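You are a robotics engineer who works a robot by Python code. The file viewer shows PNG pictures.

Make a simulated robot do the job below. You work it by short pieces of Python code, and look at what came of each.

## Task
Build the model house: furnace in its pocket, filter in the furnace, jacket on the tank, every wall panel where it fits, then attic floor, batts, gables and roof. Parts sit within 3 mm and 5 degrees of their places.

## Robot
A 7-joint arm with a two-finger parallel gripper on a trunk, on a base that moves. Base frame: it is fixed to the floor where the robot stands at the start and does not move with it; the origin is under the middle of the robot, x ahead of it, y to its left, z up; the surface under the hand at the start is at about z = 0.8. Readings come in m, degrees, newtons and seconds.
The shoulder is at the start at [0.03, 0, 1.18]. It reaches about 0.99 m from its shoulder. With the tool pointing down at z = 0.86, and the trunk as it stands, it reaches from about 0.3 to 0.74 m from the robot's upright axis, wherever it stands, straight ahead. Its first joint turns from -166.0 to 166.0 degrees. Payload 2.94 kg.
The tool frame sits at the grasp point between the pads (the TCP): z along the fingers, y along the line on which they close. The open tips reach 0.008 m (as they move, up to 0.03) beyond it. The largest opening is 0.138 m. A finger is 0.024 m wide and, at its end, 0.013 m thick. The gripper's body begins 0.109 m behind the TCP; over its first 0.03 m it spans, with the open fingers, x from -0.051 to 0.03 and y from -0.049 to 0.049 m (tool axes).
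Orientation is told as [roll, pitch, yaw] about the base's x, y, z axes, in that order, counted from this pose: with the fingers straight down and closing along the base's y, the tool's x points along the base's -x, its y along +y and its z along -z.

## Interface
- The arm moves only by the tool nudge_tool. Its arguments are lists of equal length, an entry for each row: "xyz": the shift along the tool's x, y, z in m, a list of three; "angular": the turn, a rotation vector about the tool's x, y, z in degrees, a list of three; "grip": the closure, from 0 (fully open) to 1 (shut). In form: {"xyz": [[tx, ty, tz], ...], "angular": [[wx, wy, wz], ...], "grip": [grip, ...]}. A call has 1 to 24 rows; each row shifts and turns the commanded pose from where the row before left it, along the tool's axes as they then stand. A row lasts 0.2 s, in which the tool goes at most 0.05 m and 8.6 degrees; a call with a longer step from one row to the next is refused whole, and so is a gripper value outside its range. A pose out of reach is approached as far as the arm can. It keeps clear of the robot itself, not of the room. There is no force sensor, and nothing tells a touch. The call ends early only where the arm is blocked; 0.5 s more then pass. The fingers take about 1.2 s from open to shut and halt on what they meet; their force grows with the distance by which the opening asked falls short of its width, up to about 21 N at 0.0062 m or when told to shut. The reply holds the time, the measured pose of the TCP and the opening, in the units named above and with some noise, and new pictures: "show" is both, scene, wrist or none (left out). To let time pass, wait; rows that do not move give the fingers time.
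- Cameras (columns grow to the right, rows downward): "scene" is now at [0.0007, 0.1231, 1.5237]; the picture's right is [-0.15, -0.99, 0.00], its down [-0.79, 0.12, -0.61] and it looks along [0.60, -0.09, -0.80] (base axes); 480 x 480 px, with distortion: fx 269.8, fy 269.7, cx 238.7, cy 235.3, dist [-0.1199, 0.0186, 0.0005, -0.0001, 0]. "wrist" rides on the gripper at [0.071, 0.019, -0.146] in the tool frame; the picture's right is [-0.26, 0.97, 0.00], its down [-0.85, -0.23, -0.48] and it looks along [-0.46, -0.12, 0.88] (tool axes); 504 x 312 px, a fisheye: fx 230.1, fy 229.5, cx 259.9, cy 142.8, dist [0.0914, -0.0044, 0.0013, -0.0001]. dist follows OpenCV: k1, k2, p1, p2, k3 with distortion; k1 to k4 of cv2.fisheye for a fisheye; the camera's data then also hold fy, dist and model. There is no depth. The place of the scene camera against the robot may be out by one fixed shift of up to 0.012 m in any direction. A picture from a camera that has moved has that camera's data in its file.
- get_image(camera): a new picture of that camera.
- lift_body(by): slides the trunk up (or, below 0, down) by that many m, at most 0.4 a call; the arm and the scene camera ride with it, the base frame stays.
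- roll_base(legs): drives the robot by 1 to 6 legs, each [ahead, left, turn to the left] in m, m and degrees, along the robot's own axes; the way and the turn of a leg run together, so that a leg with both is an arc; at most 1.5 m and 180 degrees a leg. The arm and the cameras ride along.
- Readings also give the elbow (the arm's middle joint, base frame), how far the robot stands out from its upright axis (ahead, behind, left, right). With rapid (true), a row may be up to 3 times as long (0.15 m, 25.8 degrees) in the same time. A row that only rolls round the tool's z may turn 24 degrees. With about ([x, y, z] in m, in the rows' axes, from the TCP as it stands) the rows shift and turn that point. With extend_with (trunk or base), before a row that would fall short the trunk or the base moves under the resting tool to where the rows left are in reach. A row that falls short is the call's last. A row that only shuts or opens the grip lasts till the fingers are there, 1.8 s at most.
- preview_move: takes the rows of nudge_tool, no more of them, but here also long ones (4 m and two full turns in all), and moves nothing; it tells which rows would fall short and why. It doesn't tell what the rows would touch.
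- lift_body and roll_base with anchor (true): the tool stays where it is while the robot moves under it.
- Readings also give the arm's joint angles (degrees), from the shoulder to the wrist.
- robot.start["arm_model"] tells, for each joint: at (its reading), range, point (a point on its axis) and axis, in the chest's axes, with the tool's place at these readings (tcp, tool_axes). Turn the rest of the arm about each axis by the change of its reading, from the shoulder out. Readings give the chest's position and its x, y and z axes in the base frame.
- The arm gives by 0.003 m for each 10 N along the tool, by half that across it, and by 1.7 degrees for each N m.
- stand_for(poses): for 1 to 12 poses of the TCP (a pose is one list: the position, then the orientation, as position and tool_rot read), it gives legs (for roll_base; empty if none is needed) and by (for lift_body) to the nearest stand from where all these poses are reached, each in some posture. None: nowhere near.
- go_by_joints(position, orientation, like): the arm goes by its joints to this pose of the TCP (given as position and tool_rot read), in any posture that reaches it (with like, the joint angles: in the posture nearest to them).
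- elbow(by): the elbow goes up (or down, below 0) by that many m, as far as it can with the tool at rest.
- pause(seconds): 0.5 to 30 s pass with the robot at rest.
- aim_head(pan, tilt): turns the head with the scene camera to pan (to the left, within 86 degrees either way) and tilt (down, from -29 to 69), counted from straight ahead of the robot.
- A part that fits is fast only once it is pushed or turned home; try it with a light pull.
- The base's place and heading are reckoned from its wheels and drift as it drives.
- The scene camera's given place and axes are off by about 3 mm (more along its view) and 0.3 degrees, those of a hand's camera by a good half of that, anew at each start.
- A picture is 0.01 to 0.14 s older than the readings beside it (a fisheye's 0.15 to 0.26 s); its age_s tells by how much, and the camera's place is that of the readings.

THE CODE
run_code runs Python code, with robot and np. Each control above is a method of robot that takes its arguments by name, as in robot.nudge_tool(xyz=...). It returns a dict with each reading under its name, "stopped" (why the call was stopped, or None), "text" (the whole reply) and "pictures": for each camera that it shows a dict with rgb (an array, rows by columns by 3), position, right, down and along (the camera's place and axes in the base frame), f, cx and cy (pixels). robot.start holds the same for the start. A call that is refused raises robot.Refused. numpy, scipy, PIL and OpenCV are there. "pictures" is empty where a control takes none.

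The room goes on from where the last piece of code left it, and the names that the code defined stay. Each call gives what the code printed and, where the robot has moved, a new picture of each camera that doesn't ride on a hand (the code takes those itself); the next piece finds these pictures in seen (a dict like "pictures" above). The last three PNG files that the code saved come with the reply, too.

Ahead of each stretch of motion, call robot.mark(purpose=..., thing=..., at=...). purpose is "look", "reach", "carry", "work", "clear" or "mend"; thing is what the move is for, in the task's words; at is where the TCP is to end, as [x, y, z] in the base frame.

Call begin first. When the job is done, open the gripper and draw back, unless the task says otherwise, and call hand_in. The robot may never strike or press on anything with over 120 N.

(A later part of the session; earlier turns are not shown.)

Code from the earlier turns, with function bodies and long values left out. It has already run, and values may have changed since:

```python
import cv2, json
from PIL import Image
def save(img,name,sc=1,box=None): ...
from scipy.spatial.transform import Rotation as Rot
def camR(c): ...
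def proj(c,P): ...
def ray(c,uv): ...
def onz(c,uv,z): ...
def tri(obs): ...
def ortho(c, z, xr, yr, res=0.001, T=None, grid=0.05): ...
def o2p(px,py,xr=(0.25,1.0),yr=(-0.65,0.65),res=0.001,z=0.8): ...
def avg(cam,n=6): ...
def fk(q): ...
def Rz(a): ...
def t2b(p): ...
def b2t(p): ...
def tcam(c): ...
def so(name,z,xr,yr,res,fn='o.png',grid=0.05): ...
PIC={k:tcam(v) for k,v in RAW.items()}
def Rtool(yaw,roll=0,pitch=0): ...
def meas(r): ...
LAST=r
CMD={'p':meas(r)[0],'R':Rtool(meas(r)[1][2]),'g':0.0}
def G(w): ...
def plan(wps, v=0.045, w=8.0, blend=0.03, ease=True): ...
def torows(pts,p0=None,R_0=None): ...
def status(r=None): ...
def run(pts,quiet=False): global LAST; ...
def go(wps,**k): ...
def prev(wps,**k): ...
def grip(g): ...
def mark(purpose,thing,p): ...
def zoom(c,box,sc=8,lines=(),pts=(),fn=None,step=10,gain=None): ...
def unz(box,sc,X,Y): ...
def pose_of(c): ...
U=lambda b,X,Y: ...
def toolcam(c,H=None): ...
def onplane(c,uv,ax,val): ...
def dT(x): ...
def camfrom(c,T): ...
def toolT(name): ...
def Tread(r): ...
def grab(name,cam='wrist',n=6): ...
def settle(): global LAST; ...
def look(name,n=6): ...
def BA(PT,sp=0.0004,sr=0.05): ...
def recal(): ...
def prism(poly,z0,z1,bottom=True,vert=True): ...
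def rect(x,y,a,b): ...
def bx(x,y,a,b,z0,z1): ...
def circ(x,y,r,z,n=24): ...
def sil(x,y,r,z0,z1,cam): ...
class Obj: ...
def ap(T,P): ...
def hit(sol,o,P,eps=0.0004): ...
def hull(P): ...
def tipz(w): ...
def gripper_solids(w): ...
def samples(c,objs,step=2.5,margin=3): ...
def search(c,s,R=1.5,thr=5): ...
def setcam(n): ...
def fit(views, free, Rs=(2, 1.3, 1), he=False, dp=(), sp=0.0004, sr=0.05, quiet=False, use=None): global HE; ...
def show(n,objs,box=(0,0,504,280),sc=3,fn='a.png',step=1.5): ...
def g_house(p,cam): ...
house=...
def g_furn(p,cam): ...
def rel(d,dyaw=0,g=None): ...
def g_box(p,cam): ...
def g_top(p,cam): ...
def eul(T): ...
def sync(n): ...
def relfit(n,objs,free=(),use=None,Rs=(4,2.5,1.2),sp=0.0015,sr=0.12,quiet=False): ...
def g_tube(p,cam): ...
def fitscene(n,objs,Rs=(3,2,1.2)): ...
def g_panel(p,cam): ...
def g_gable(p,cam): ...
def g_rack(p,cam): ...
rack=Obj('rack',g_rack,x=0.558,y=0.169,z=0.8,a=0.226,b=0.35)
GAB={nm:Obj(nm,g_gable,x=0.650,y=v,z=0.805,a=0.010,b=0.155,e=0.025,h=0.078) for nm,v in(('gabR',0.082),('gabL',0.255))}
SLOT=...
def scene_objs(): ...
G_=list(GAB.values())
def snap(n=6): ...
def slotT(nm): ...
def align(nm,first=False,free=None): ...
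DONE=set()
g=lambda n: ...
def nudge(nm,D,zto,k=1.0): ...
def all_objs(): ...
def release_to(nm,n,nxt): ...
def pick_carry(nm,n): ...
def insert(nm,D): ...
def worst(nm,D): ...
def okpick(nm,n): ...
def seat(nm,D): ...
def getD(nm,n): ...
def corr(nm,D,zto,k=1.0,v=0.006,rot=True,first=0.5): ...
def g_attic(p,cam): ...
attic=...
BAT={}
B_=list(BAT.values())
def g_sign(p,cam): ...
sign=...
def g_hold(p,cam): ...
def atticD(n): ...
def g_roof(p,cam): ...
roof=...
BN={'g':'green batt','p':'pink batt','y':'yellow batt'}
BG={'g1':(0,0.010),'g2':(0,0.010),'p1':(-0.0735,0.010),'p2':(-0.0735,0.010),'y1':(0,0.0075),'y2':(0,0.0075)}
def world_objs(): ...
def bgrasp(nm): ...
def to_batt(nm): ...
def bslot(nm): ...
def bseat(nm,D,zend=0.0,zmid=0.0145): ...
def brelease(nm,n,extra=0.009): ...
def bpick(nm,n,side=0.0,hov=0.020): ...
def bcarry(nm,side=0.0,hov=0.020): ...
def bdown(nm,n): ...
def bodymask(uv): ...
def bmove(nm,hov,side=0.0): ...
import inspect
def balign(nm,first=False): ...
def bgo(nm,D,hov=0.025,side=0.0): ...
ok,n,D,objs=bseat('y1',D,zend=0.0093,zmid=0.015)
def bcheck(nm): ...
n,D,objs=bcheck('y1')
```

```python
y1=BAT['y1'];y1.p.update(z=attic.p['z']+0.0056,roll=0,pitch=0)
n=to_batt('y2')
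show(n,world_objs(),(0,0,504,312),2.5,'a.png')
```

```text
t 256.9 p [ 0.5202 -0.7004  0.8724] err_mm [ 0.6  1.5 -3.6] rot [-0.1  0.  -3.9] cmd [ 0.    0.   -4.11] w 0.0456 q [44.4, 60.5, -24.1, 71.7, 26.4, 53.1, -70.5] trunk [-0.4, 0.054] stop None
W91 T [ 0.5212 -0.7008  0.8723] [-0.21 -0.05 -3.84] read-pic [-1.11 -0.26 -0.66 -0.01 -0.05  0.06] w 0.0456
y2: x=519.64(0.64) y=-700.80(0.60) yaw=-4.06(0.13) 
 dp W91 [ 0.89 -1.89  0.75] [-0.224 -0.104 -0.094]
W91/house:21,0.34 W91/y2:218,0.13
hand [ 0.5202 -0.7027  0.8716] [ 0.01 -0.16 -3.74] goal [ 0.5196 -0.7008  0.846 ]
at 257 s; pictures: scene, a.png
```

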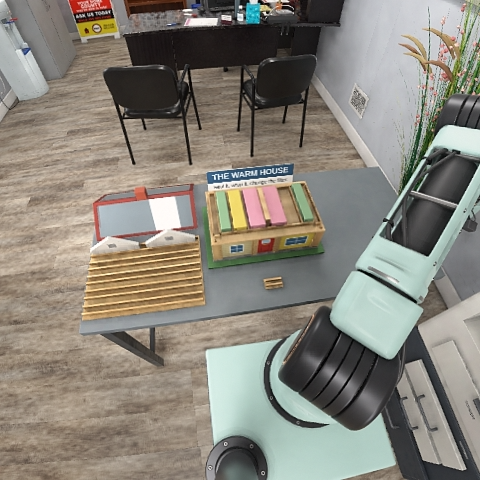

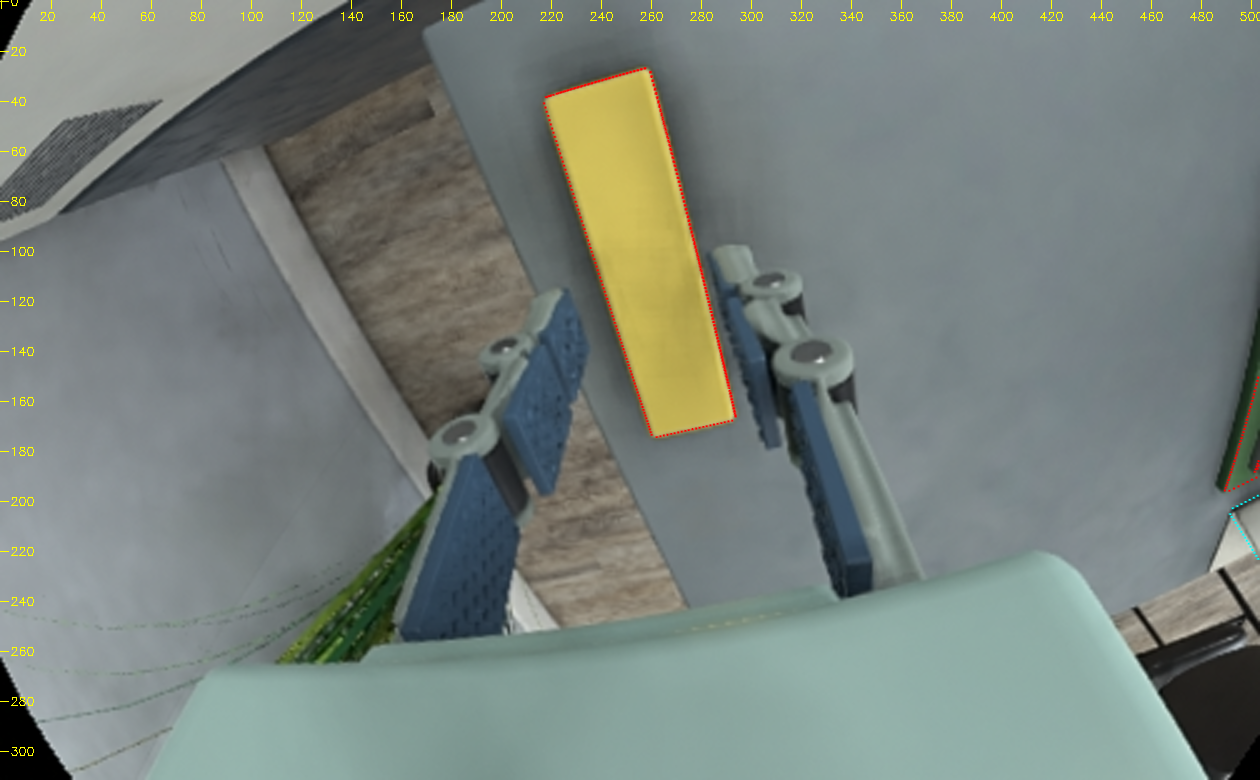

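```python
BG['y2']=(0,0.0062)
n,D=bdown('y2',n)
show(n,world_objs(),(140,10,380,230),4,'a.png')
```

```text
t 258.5 p [ 0.5196 -0.6999  0.8497] err_mm [-0.1  0.9  2.4] rot [-0.2 -0.1 -3.9] cmd [ 0.    0.   -4.11] w 0.0456 q [44.0, 62.7, -24.8, 71.8, 28.5, 51.3, -71.7] trunk [-0.4, 0.054] stop None
W92 T [ 0.5194 -0.7004  0.8496] [-0.2   0.06 -3.98] read-pic [-0.36  0.45 -0.31  0.   -0.16 -0.08] w 0.0456

 dp W92 [ 0.24 -1.02  1.64] [-0.056  0.011 -0.127]
W92/y2:234,0.18
batt in hand mm [  0.6    0.74 -47.95] yaw -0.20787277763557016
at 259 s; pictures: scene, a.png
```

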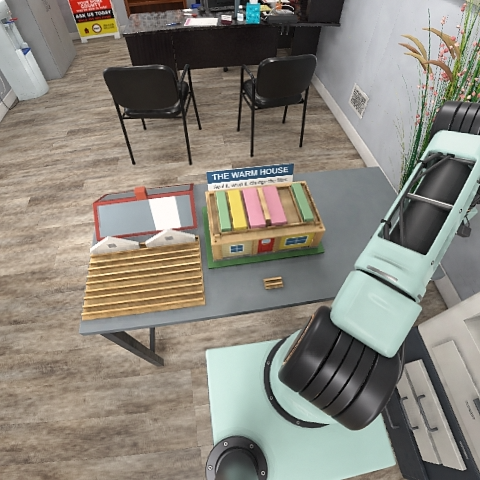

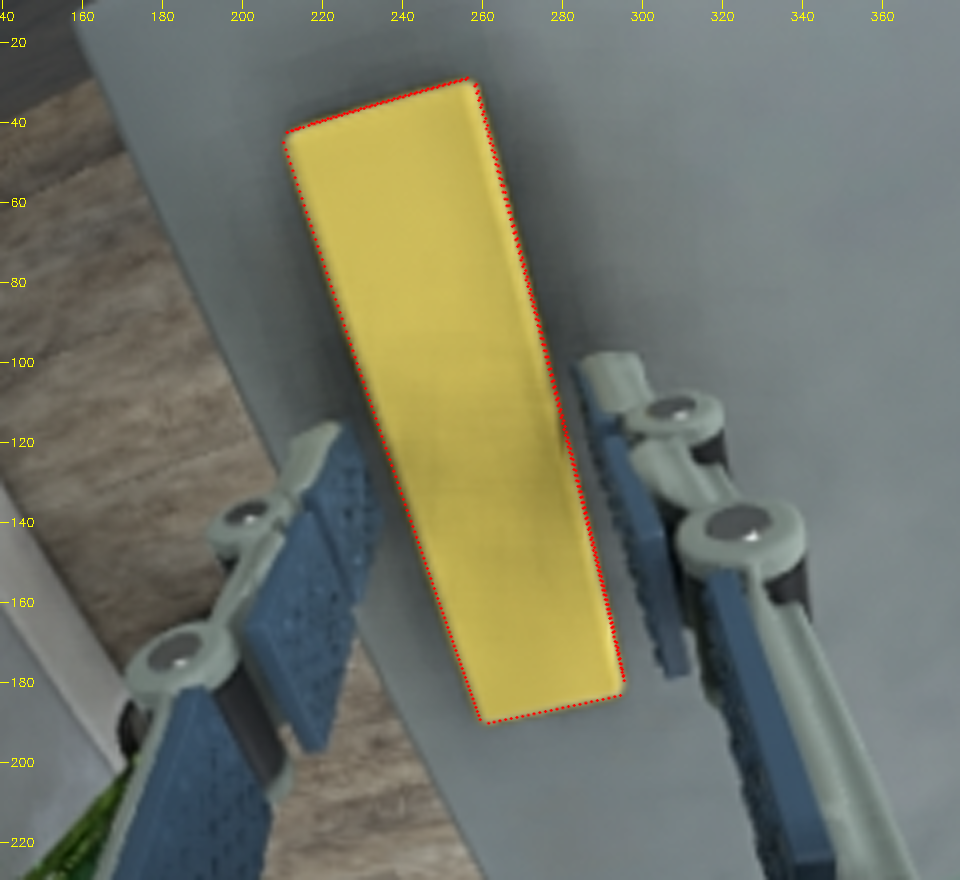

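```python
go([rel([0,0,-0.0012],0,G(0.040))],v=0.003,blend=0,ease=False)
D[2,3]+=0.0012
n,D,objs=bgo('y2',D)
show(n,objs,(100,10,400,250),4,'a.png')
```

```text
t 259.6 p [ 0.5194 -0.6992  0.8489] err_mm [-0.3  1.6  2.8] rot [-0.2 -0.1 -3.9] cmd [ 0.    0.   -4.11] w 0.0396 q [44.0, 62.8, -24.7, 71.8, 28.5, 51.1, -71.7] trunk [-0.4, 0.054] stop None
t 260.4 p [ 0.5194 -0.6992  0.849 ] err_mm [-0.3  1.6  2.9] rot [-0.2 -0.1 -3.9] cmd [ 0.    0.   -4.11] w 0.0363 q [44.0, 62.8, -24.8, 71.8, 28.5, 51.2, -71.7] trunk [-0.4, 0.054] stop None
width 0.0363
t 264.1 p [ 0.6666 -0.2789  0.9799] err_mm [-0.8  0.4  4. ] rot [ 0.3 -0.1 -0.4] cmd [ 0.    0.   -0.27] w 0.0363 q [-9.2, 31.7, -26.8, 106.6, 19.7, 46.2, -28.6] trunk [-0.4, 0.054] stop None
W93 T [ 0.6675 -0.2789  0.9775] [ 0.27 -0.14 -0.38] read-pic [ 0.84  0.13 -2.62 -0.03  0.04  0.02] w 0.0363
y2: x=0.52(0.13) y=0.24(0.13) z=-45.70(0.43) yaw=-0.18(0.13) pitch=-0.08(0.30) roll=-0.14(0.25) 
 dp W93 [-0.73 -0.74 -0.65] [-0.05   0.001 -0.07 ]
W93/attic:828,0.26 W93/y2:163,0.22
y2 off bay mm (u, v, up) [ 0.78  0.1  28.29] deg [ 0.19 -0.21 -0.36]
at 265 s; pictures: scene, a.png
```

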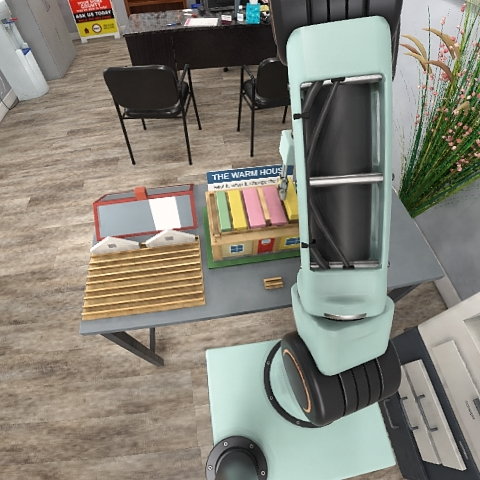

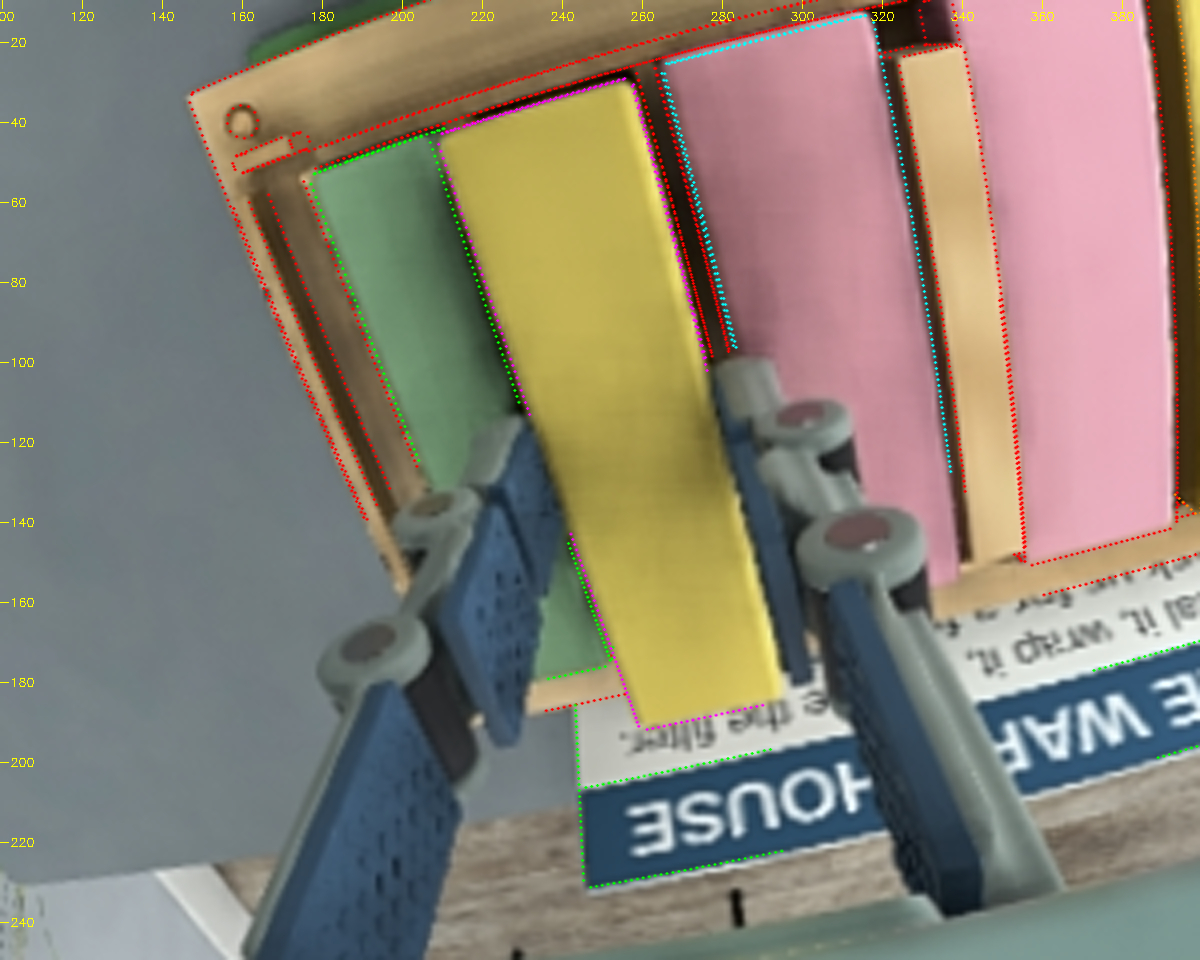

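```python
ok,n,D,objs=bseat('y2',D,zend=0.0096,zmid=0.015);print(ok)
show(n,objs,(100,10,400,250),4,'a.png')
```

```text
t 265.8 p [ 0.6649 -0.2789  0.9654] err_mm [-1.7  0.5  2.8] rot [ 0.3 -0.1 -0.4] cmd [ 0.    0.   -0.27] w 0.0363 q [-8.6, 32.9, -26.1, 107.4, 20.4, 44.3, -29.3] trunk [-0.4, 0.054] stop None
W94 T [ 0.6659 -0.2794  0.9644] [ 0.32  0.01 -0.5 ] read-pic [ 0.85  0.48 -0.82  0.02 -0.11 -0.1 ] w 0.0363
y2: x=0.70(0.12) z=-45.46(0.39) pitch=-0.00(0.27) 
 dp W94 [-0.45 -0.35  0.03] [-0.016 -0.084 -0.162]
W94/attic:897,0.27 W94/y2:151,0.22
y2 off bay mm (u, v, up) [-0.97  0.03 14.74] deg [ 0.2  -0.08 -0.39]
t 267.0 p [ 0.6667 -0.2784  0.9582] err_mm [-0.4  1.   0.9] rot [ 0.3 -0.1 -0.4] cmd [ 0.    0.   -0.27] w 0.0363 q [-8.3, 33.6, -25.7, 107.4, 20.8, 43.7, -29.5] trunk [-0.4, 0.054] stop None
W95 T [ 0.6656 -0.2788  0.9583] [ 0.28 -0.04 -0.36] read-pic [-1.13  0.27 -0.24 -0.02 -0.06  0.04] w 0.0363
y2: x=0.69(0.11) z=-44.87(0.34) pitch=-0.23(0.24) 
 dp W95 [-1.41 -0.7  -0.18] [-0.059 -0.085  0.001]
W95/attic:912,0.29 W95/y2:150,0.17
y2 off bay mm (u, v, up) [-0.26  0.3   9.43] deg [ 0.2  -0.36 -0.41]
True
at 268 s; pictures: scene, a.png
```

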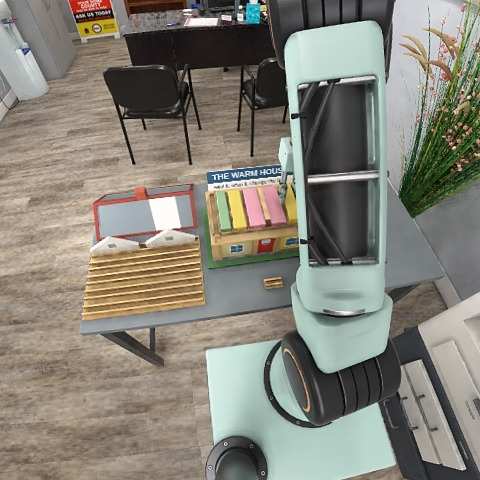

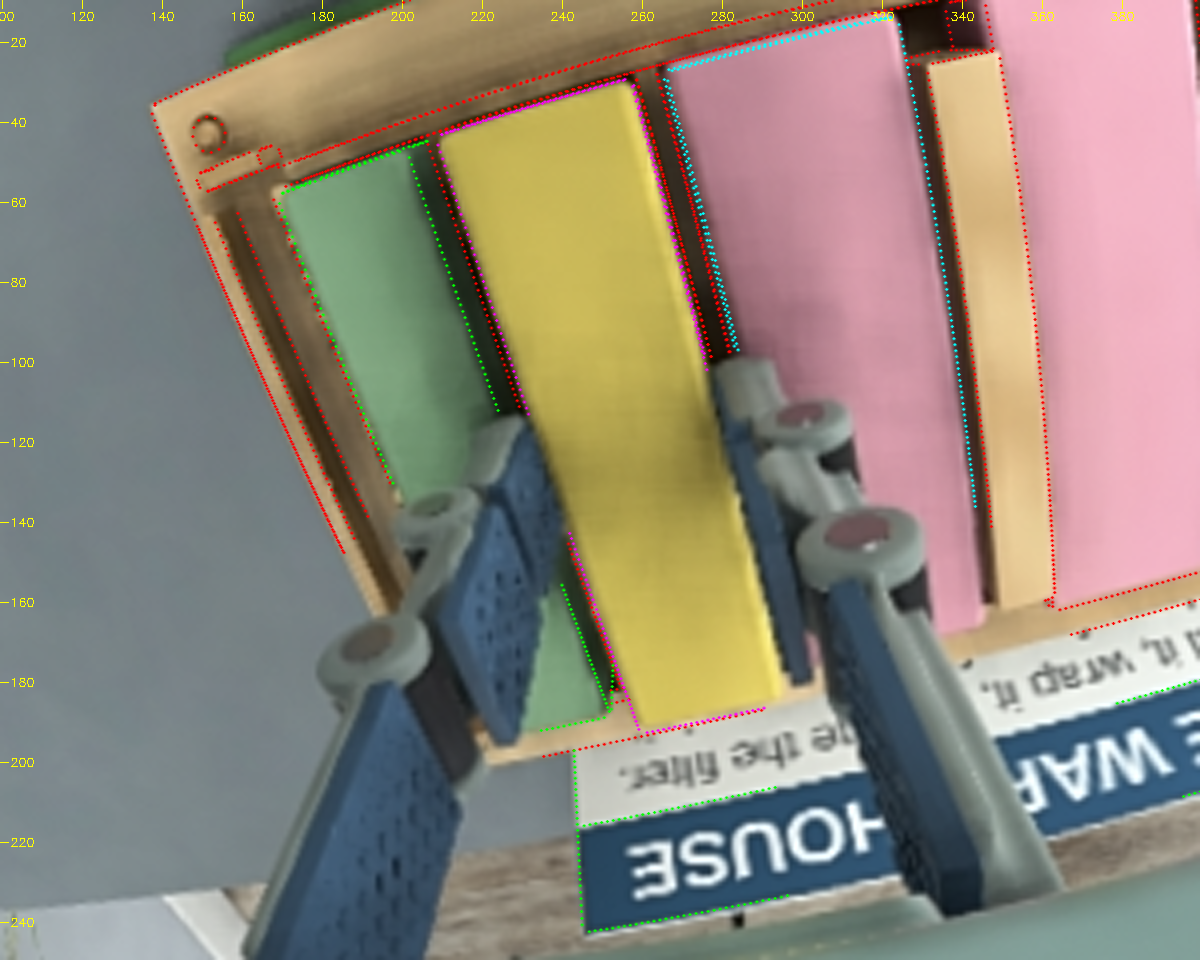

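```python
brelease('y2',n,extra=0.006)
n,D,objs=bcheck('y2')
show(n,objs,(100,10,400,250),4,'a.png')
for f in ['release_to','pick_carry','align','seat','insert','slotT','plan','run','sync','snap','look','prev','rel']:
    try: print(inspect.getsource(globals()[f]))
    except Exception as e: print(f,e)
print({k:g.p for k,g in GAB.items()},roof.p,attic.p,rack.p)
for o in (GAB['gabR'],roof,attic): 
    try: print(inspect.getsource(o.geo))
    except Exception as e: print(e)
```

```text
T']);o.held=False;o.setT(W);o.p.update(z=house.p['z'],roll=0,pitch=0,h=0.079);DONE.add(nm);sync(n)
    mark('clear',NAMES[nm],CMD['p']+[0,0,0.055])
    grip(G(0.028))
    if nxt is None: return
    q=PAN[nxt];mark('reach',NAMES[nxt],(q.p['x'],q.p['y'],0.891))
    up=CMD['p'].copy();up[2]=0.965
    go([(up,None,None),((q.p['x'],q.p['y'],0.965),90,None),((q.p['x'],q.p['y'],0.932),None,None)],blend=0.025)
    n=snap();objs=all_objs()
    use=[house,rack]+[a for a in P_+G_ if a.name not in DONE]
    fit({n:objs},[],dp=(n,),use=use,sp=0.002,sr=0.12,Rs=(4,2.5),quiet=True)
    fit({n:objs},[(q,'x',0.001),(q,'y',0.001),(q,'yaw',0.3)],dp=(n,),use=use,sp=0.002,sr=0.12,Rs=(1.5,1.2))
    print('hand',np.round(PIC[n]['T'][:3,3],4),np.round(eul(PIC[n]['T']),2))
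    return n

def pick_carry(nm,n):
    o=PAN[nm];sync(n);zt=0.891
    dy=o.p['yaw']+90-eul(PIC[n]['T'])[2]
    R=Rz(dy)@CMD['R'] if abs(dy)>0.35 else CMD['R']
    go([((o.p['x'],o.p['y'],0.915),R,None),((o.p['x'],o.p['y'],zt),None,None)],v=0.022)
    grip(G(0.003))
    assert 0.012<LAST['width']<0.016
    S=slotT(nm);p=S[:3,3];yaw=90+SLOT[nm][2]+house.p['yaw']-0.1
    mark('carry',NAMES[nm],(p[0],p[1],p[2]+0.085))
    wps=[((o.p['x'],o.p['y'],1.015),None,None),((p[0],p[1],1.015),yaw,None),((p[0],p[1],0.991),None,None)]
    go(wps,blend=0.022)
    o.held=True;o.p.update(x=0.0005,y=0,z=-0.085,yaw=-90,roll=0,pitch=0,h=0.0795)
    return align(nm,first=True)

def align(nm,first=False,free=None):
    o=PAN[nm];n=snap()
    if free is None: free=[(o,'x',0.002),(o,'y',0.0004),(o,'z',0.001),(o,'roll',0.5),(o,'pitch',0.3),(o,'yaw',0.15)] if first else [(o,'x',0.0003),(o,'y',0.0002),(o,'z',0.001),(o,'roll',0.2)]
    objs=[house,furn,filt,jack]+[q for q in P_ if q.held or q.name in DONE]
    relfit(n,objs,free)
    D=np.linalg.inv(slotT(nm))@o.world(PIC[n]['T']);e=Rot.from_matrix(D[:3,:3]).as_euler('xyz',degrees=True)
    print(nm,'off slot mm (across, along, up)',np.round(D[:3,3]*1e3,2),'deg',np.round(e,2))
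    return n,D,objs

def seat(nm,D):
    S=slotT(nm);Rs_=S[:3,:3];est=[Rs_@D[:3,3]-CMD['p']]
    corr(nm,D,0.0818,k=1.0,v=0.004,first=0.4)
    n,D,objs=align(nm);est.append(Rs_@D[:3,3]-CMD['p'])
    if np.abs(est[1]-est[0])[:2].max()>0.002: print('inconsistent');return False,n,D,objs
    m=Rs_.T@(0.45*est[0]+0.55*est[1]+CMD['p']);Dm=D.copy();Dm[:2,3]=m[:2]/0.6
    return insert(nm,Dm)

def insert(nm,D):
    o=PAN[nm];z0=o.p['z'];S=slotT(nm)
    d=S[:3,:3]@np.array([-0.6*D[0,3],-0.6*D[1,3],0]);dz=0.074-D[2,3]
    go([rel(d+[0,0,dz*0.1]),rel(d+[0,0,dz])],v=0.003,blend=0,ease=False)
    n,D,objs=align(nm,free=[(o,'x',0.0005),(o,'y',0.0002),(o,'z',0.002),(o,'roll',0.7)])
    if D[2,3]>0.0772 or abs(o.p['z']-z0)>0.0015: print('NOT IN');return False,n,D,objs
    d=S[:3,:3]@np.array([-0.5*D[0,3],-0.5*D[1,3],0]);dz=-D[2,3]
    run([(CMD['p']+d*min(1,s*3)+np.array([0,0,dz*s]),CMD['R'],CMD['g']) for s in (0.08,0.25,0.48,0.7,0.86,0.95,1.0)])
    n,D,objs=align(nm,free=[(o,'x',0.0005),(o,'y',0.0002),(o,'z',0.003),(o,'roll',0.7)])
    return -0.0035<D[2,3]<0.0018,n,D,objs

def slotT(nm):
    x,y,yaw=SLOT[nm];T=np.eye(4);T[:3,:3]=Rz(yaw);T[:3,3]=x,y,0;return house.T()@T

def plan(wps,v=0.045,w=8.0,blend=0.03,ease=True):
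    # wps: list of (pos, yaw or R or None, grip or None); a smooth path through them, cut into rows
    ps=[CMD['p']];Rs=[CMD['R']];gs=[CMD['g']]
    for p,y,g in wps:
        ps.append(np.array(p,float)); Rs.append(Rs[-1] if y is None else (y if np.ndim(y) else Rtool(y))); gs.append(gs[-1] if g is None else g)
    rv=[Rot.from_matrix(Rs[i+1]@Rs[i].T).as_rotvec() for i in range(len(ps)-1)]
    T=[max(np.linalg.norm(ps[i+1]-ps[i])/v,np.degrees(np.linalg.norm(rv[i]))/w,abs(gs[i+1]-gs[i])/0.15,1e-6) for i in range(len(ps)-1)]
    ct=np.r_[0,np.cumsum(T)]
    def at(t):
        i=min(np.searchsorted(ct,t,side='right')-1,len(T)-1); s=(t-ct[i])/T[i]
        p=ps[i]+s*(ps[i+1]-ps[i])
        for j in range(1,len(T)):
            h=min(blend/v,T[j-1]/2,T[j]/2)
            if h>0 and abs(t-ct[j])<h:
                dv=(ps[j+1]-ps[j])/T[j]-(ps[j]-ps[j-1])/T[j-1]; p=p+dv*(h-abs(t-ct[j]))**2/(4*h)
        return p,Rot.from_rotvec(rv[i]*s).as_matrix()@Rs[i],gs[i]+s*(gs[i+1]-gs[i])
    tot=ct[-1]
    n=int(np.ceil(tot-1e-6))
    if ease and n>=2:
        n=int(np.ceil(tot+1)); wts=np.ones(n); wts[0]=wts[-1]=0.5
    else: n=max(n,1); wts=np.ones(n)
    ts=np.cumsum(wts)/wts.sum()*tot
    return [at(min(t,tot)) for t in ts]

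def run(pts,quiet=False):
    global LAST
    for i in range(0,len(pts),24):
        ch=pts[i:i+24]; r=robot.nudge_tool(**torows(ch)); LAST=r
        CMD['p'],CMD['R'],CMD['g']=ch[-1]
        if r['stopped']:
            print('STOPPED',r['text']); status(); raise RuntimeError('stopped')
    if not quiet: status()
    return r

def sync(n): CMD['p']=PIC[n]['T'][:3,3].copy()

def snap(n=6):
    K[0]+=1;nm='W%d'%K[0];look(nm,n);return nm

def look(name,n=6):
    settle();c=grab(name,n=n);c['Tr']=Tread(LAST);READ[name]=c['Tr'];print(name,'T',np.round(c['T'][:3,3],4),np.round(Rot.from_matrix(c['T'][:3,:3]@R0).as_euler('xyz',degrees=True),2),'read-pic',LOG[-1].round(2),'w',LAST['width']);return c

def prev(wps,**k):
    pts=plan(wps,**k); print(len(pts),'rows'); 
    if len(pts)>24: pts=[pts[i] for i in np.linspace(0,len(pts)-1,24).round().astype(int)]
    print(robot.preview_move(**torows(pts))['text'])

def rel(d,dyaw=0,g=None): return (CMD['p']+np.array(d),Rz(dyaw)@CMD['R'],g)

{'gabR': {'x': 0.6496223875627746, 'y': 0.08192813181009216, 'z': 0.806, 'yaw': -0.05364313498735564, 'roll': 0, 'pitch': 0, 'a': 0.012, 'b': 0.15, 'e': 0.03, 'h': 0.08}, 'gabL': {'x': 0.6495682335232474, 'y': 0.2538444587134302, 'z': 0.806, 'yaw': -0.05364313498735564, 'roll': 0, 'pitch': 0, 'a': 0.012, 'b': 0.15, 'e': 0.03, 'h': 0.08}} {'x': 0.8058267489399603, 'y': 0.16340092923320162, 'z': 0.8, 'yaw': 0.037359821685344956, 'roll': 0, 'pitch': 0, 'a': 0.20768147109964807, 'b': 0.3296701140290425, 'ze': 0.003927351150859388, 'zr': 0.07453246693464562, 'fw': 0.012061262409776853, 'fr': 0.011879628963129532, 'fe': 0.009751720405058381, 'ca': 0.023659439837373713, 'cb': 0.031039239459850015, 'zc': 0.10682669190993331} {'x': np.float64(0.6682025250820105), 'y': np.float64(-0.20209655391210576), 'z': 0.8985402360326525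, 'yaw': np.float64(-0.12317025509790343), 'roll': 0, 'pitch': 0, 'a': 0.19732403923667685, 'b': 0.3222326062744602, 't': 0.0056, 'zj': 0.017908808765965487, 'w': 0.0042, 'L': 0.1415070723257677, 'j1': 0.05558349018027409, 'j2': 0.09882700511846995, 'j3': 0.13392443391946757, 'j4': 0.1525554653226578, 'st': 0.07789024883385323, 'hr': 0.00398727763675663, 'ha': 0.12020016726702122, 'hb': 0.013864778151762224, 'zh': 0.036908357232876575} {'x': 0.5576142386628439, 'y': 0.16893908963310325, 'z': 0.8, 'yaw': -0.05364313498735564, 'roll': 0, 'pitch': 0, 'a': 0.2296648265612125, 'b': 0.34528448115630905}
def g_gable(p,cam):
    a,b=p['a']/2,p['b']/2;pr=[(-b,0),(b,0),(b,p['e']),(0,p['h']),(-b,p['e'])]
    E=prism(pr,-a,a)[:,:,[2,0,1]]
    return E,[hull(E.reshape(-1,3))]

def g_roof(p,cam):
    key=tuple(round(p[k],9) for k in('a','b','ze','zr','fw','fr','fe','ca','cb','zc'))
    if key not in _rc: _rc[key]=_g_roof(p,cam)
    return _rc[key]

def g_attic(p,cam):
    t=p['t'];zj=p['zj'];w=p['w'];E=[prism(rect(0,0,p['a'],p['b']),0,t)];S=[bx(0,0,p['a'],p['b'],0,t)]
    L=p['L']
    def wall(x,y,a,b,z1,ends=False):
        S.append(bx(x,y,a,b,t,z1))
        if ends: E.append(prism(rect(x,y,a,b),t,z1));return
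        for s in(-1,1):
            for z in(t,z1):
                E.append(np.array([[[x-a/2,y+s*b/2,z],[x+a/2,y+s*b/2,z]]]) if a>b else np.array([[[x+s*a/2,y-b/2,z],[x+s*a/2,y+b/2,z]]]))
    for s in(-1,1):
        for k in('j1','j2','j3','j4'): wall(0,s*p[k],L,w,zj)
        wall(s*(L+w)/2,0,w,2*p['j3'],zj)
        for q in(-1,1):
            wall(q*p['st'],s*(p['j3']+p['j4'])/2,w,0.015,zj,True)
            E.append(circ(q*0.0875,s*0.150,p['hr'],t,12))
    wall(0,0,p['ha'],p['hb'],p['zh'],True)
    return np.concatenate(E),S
at 269 s; pictures: scene, a.png
```

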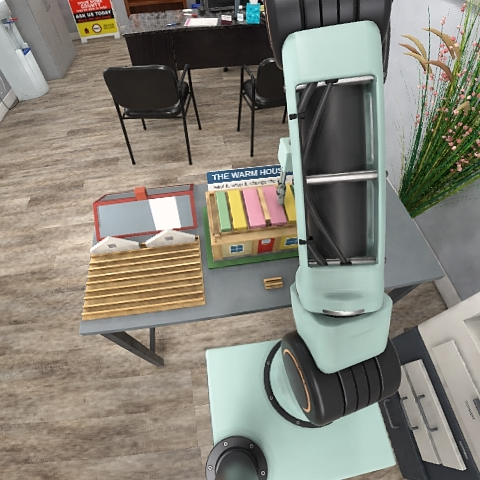

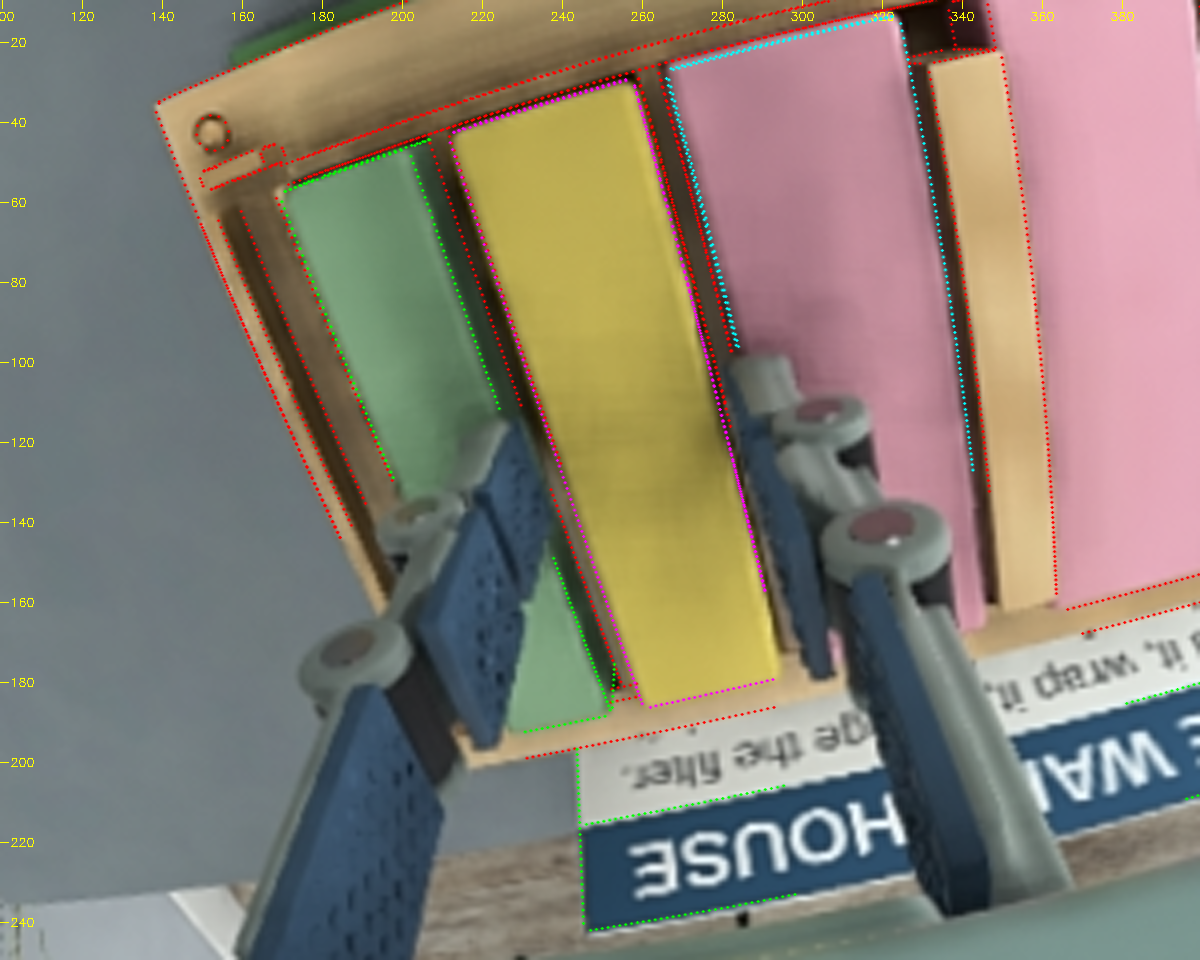

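```python
print(np.round(D[:3,3]*1e3,2),Rot.from_matrix(D[:3,:3]).as_euler('xyz',degrees=True))
BAT['y2'].p.update(z=attic.p['z']+0.0056,roll=0,pitch=0)
print(SLOT)
L=[]
for k,c in PIC.items():
    if c['model']!='fisheye': continue
    p=np.array(c['position'])
    if p[0]>0.68:
        uv=proj(c,np.array([0.656,0.082,0.85]));L.append(k);print(k,np.round(p,3),np.round(uv),np.round(eul(c['T'])))
```

```text
[ 0.1   0.1  -0.04] [-0.98814813  0.02078838 -0.21156551]
{'red': (-0.0875, 0.0075, 0), 'cream': (-0.0875, 0.0915, 0), 'yellow': (-0.0875, -0.084, 0), 'blueM': (0.0875, 0, 0), 'blueL': (0.0875, 0.104, 0), 'blueR': (0.0875, -0.104, 0), 'whiteL': (0, 0.15, -90), 'whiteR': (0, -0.15, -90)}
W36 [ 0.735 -0.272  1.139] [351. 220.] [-0.  0. 90.]
W37 [ 0.732 -0.27   1.133] [351. 221.] [-0.  0. 90.]
W38 [ 0.733 -0.271  1.125] [352. 225.] [-0.  0. 90.]
W39 [ 0.732 -0.271  1.051] [364. 259.] [-0.  0. 90.]
W41 [ 0.734 -0.375  1.139] [350. 250.] [ 0.  0. 90.]
W42 [ 0.734 -0.376  1.133] [351. 252.] [ 0.  0. 90.]
W43 [ 0.733 -0.376  1.125] [352. 255.] [ 0.  0. 90.]
W44 [ 0.734 -0.376  1.051] [362. 286.] [ 0.  0. 90.]
W46 [ 0.736 -0.167  1.139] [348. 177.] [ 0.  0. 90.]
W47 [ 0.735 -0.168  1.133] [349. 180.] [ 0.  0. 90.]
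W48 [ 0.735 -0.168  1.132] [349. 180.] [ 0.  0. 90.]
W49 [ 0.734 -0.169  1.133] [348. 180.] [ 0.  0. 90.]
W50 [ 0.734 -0.168  1.126] [350. 183.] [ 0.  0. 90.]
W51 [ 0.734 -0.168  1.053] [367. 216.] [ 0.  0. 90.]
W62 [ 0.713 -0.547  1.032] [630. -30.] [-0.  0.  0.]
at 269 s; pictures: none, as the robot has not moved
```

```python
ims=[]
for k in ('W46','W50','W51'):
    uv=proj(PIC[k],np.array([0.656,0.15,0.85])).round().astype(int);box=(uv[0]-45,uv[1]-60,uv[0]+45,uv[1]+60)
    ims.append(zoom(PIC[k],box,6,step=10))
Image.fromarray(np.hstack(ims)).save('a.png')
c=seen['scene']
Image.fromarray(cv2.resize(c['rgb'][170:330,70:340],None,fx=5,fy=5,interpolation=cv2.INTER_CUBIC)).save('b.png')
Image.fromarray(zoom(PIC['W77'],(360,40,504,220),6,step=10)).save('c.png')
```

```text
at 269 s; pictures: a.png, b.png, c.png
```

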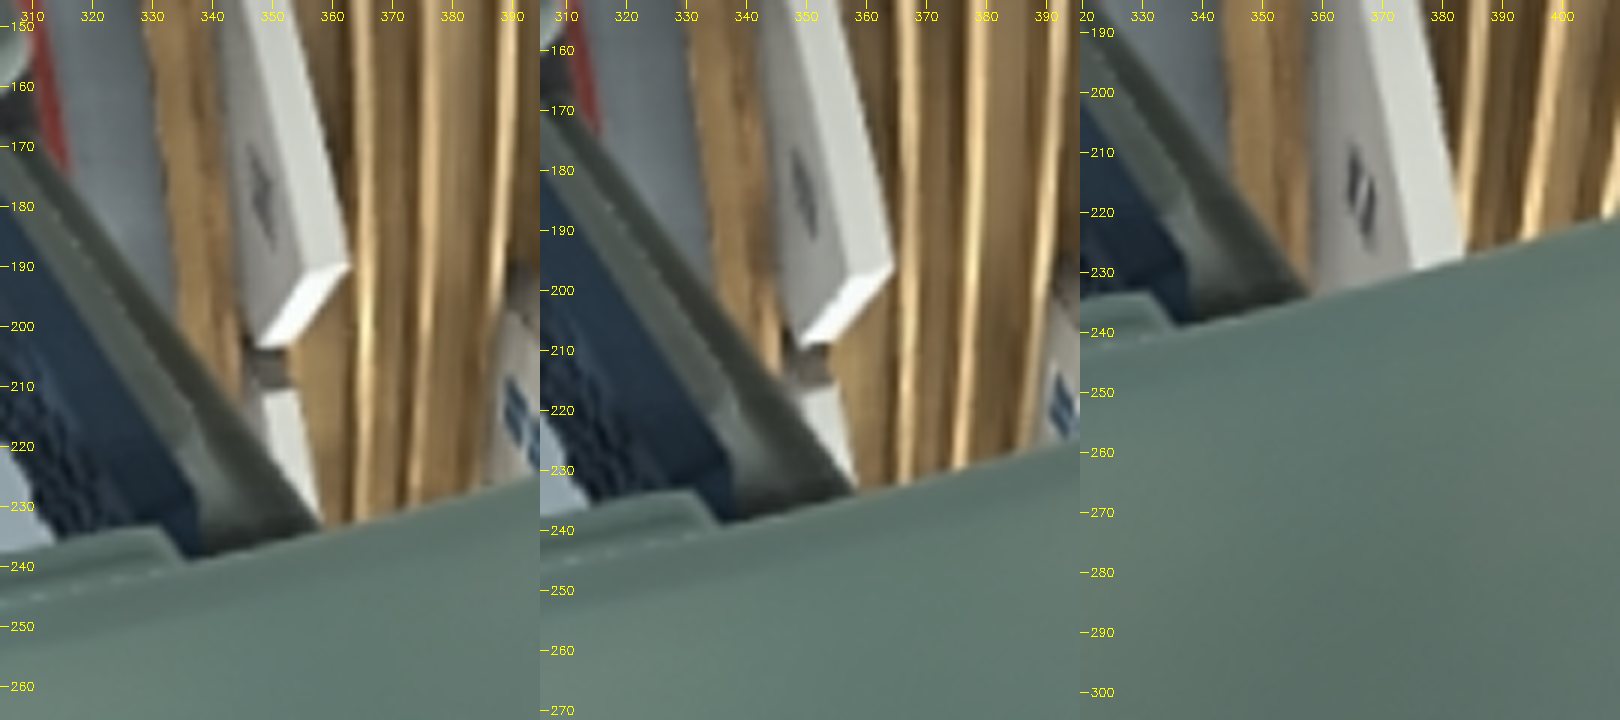

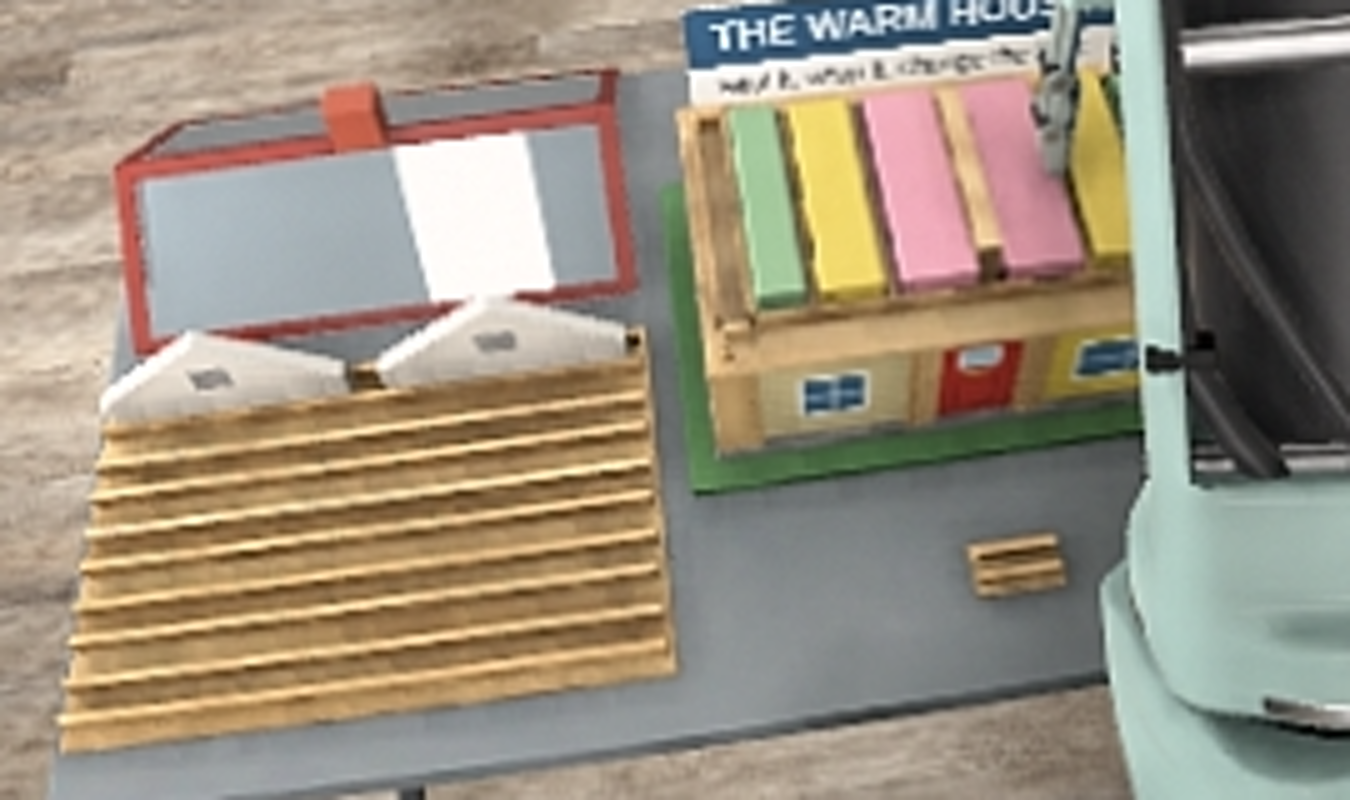

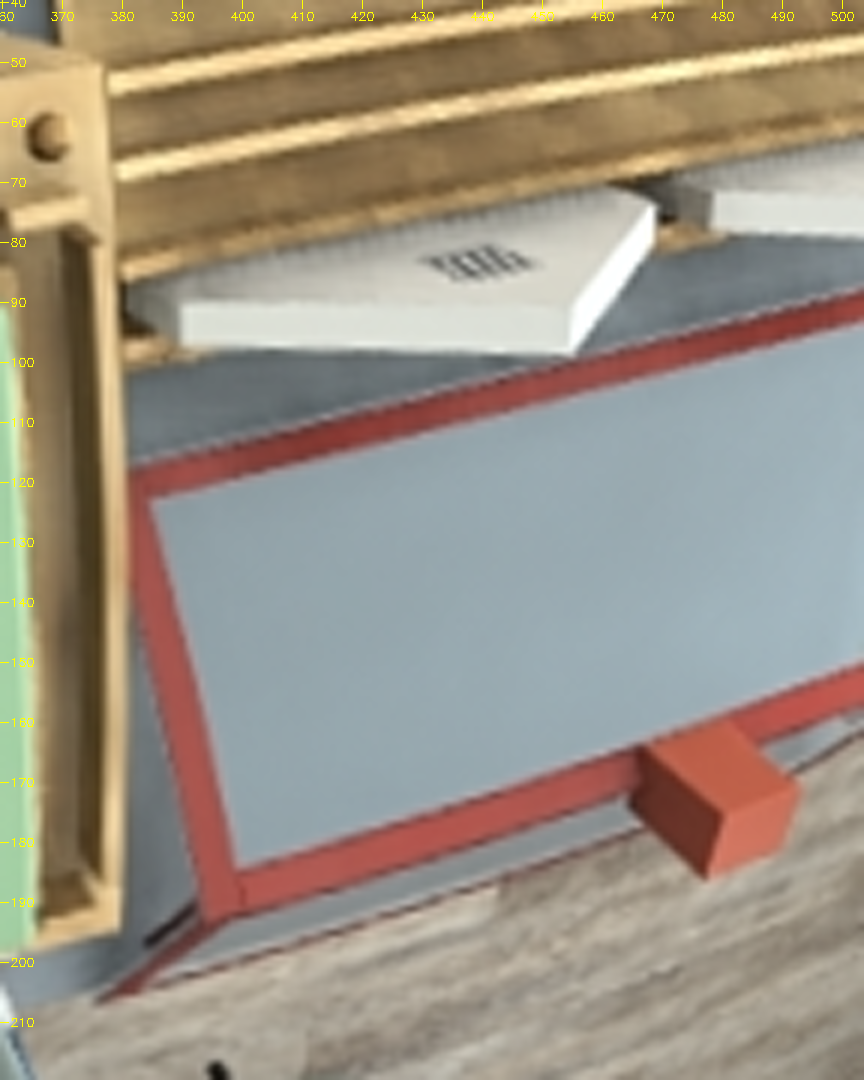

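```python
GS={'gabR':-0.1432,'gabL':0.1432}
def gslot(nm):
    T=np.eye(4);T[:3,:3]=Rz(-90);T[:3,3]=0,GS[nm],0.0056;return attic.T()@T
def to_gable(nm,zup=0.995,zover=None):
    q=GAB[nm];mark('reach','gable',(q.p['x'],q.p['y'],0.888))
    up=CMD['p'].copy();up[2]=zup
    go([(up,None,None),((q.p['x'],q.p['y'],zover or zup),90,G(0.028)),((q.p['x'],q.p['y'],0.928),None,None)],blend=0.03)
    n=snap();objs=world_objs()
    use=[house,rack,attic,roof]+[a for a in G_ if a.name not in DONE]
    fit({n:objs},[],dp=(n,),use=use,sp=0.002,sr=0.12,Rs=(4,2.5),quiet=True)
    fit({n:objs},[(q,'x',0.001),(q,'y',0.001),(q,'yaw',0.3)],dp=(n,),use=use,sp=0.002,sr=0.12,Rs=(1.5,1.2))
    print('hand',np.round(PIC[n]['T'][:3,3],4),np.round(eul(PIC[n]['T']),2))
    return n
print([o.name for o in world_objs()])
n=to_gable('gabR')
show(n,world_objs(),(0,0,504,312),2.5,'a.png')
```

```text
['house', 'attic', 'sign', 'rack', 'holder', 'roof', 'gabR', 'gabL', 'y1', 'p1', 'g1', 'p2', 'y2', 'g2', 'red', 'whiteR', 'yellow', 'blueR', 'blueL', 'cream', 'whiteL', 'blueM']
t 272.1 p [0.649  0.0832 0.9305] err_mm [-0.6  1.3  2.5] rot [ 0.   0.2 90.1] cmd [ 0.  0. 90.] w 0.0275 q [-32.6, 38.9, -2.1, 98.7, 1.7, 42.7, -61.4] trunk [-0.4, 0.054] stop None
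W97 T [0.6489 0.0819 0.9304] [ 0.13  0.19 90.09] read-pic [-1.25  0.71 -0.98  0.13  0.01  0.09] w 0.0275
gabR: x=649.62(0.14) y=81.98(0.26) yaw=-0.05(0.13) 
 dp W97 [ 0.83 -0.69  0.9 ] [ 0.106  0.087 -0.097]
W97/house:125,0.25 W97/attic:64,0.73 W97/rack:199,0.15 W97/roof:429,0.16 W97/gabR:140,0.22 W97/gabL:37,0.17
hand [0.6496 0.0811 0.9295] [3.000e-02 2.800e-01 9.019e+01]
at 273 s; pictures: scene, a.png
```

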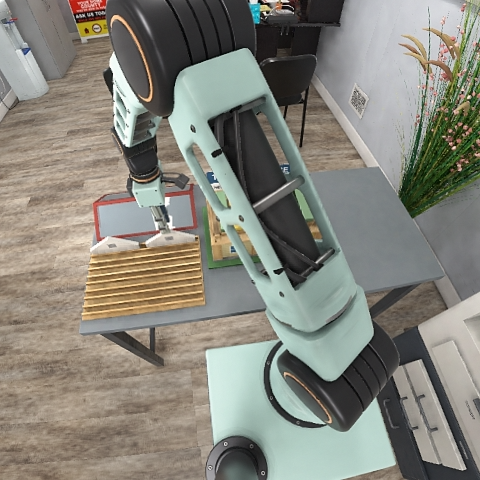

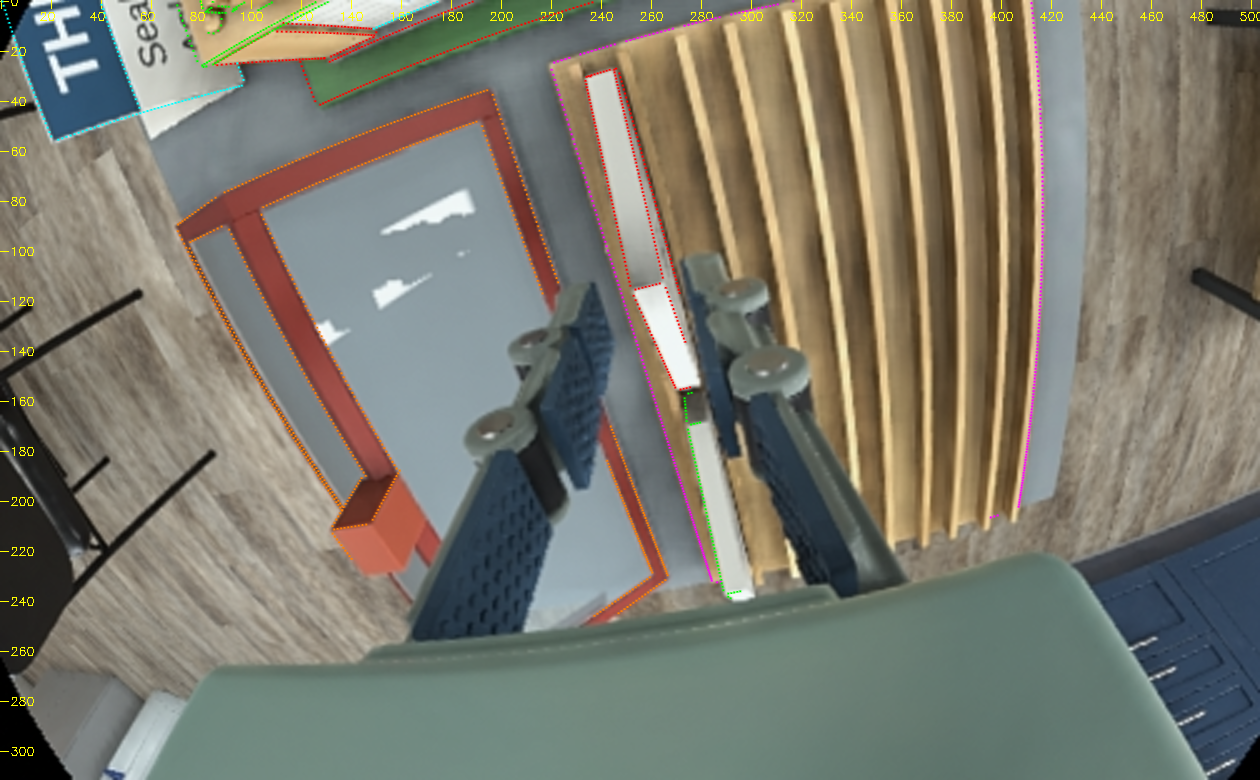

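```python
def galign(nm,first=False,free=None):
    o=GAB[nm];n=snap()
    if free is None: free=[(o,'x',0.002),(o,'y',0.0004),(o,'z',0.001),(o,'roll',0.5),(o,'pitch',0.3),(o,'yaw',0.15)] if first else [(o,'x',0.0003),(o,'y',0.0002),(o,'z',0.001),(o,'roll',0.2)]
    objs=[attic,sign,roof]+G_+B_
    relfit(n,objs,free,use=[attic])
    D=np.linalg.inv(gslot(nm))@o.world(PIC[n]['T']);e=Rot.from_matrix(D[:3,:3]).as_euler('xyz',degrees=True)
    print(nm,'off slot mm (across, along, up)',np.round(D[:3,3]*1e3,2),'deg',np.round(e,2))
    return n,D,objs
def gcarry(nm,n,hov=0.026):
    o=GAB[nm];sync(n);zt=0.885
    dy=o.p['yaw']+90-eul(PIC[n]['T'])[2]
    R=Rz(dy)@CMD['R'] if abs(dy)>0.35 else CMD['R']
    go([((o.p['x'],o.p['y'],0.910),R,None),((o.p['x'],o.p['y'],zt),None,None)],v=0.022)
    grip(G(0.003))
    assert 0.010<LAST['width']<0.015
    hz=zt-0.806;p=gslot(nm)[:3,3];yaw=attic.p['yaw']-0.1
    mark('carry','gable',(p[0],p[1],p[2]+hz))
    go([((o.p['x'],o.p['y'],0.962+hz),None,None),((p[0],p[1],0.962+hz),yaw,None),((p[0],p[1],p[2]+hz+hov),None,None)],blend=0.025)
    o.held=True;o.p.update(x=0.0003,y=0,z=-hz,yaw=-90,roll=0,pitch=0)
    return galign(nm,first=True)
n,D,objs=gcarry('gabR',n)
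show(n,objs,(100,0,400,250),4,'a.png')
```

```text
t 273.8 p [0.6483 0.0843 0.8869] err_mm [-1.3  2.3  1.9] rot [ 0.   0.2 90. ] cmd [ 0.  0. 90.] w 0.0275 q [-32.4, 43.9, -1.6, 98.7, 1.6, 37.6, -61.2] trunk [-0.4, 0.054] stop None
t 274.5 p [0.6484 0.0844 0.8868] err_mm [-1.2  2.4  1.8] rot [ 0.   0.2 90. ] cmd [ 0.  0. 90.] w 0.012 q [-32.3, 43.9, -1.6, 98.8, 1.6, 37.5, -61.2] trunk [-0.4, 0.054] stop None
t 278.4 p [ 0.668  -0.342   1.0096] err_mm [0.1 3.3 0.5] rot [-0.2 -0.1 -0.5] cmd [ 0.    0.   -0.22] w 0.012 q [-1.9, 31.1, -27.1, 101.5, 17.0, 51.5, -33.1] trunk [-0.4, 0.054] stop None
W98 T [ 0.6675 -0.3436  1.0071] [-0.24  0.12 -0.42] read-pic [-0.45  1.49 -2.67 -0.04 -0.22 -0.02] w 0.012
gabR: x=0.03(0.32) y=0.03(0.16) z=-79.02(0.77) roll=0.03(0.40) pitch=-0.09(0.16) yaw=-90.04(0.12) 
 dp W98 [-0.85  0.05 -0.3 ] [-0.094 -0.007  0.043]
W98/attic:729,0.24 W98/gabR:107,0.14
gabR off slot mm (across, along, up) [-1.57  0.33 24.28] deg [-0.08 -0.24 -0.38]
at 279 s; pictures: scene, a.png
```

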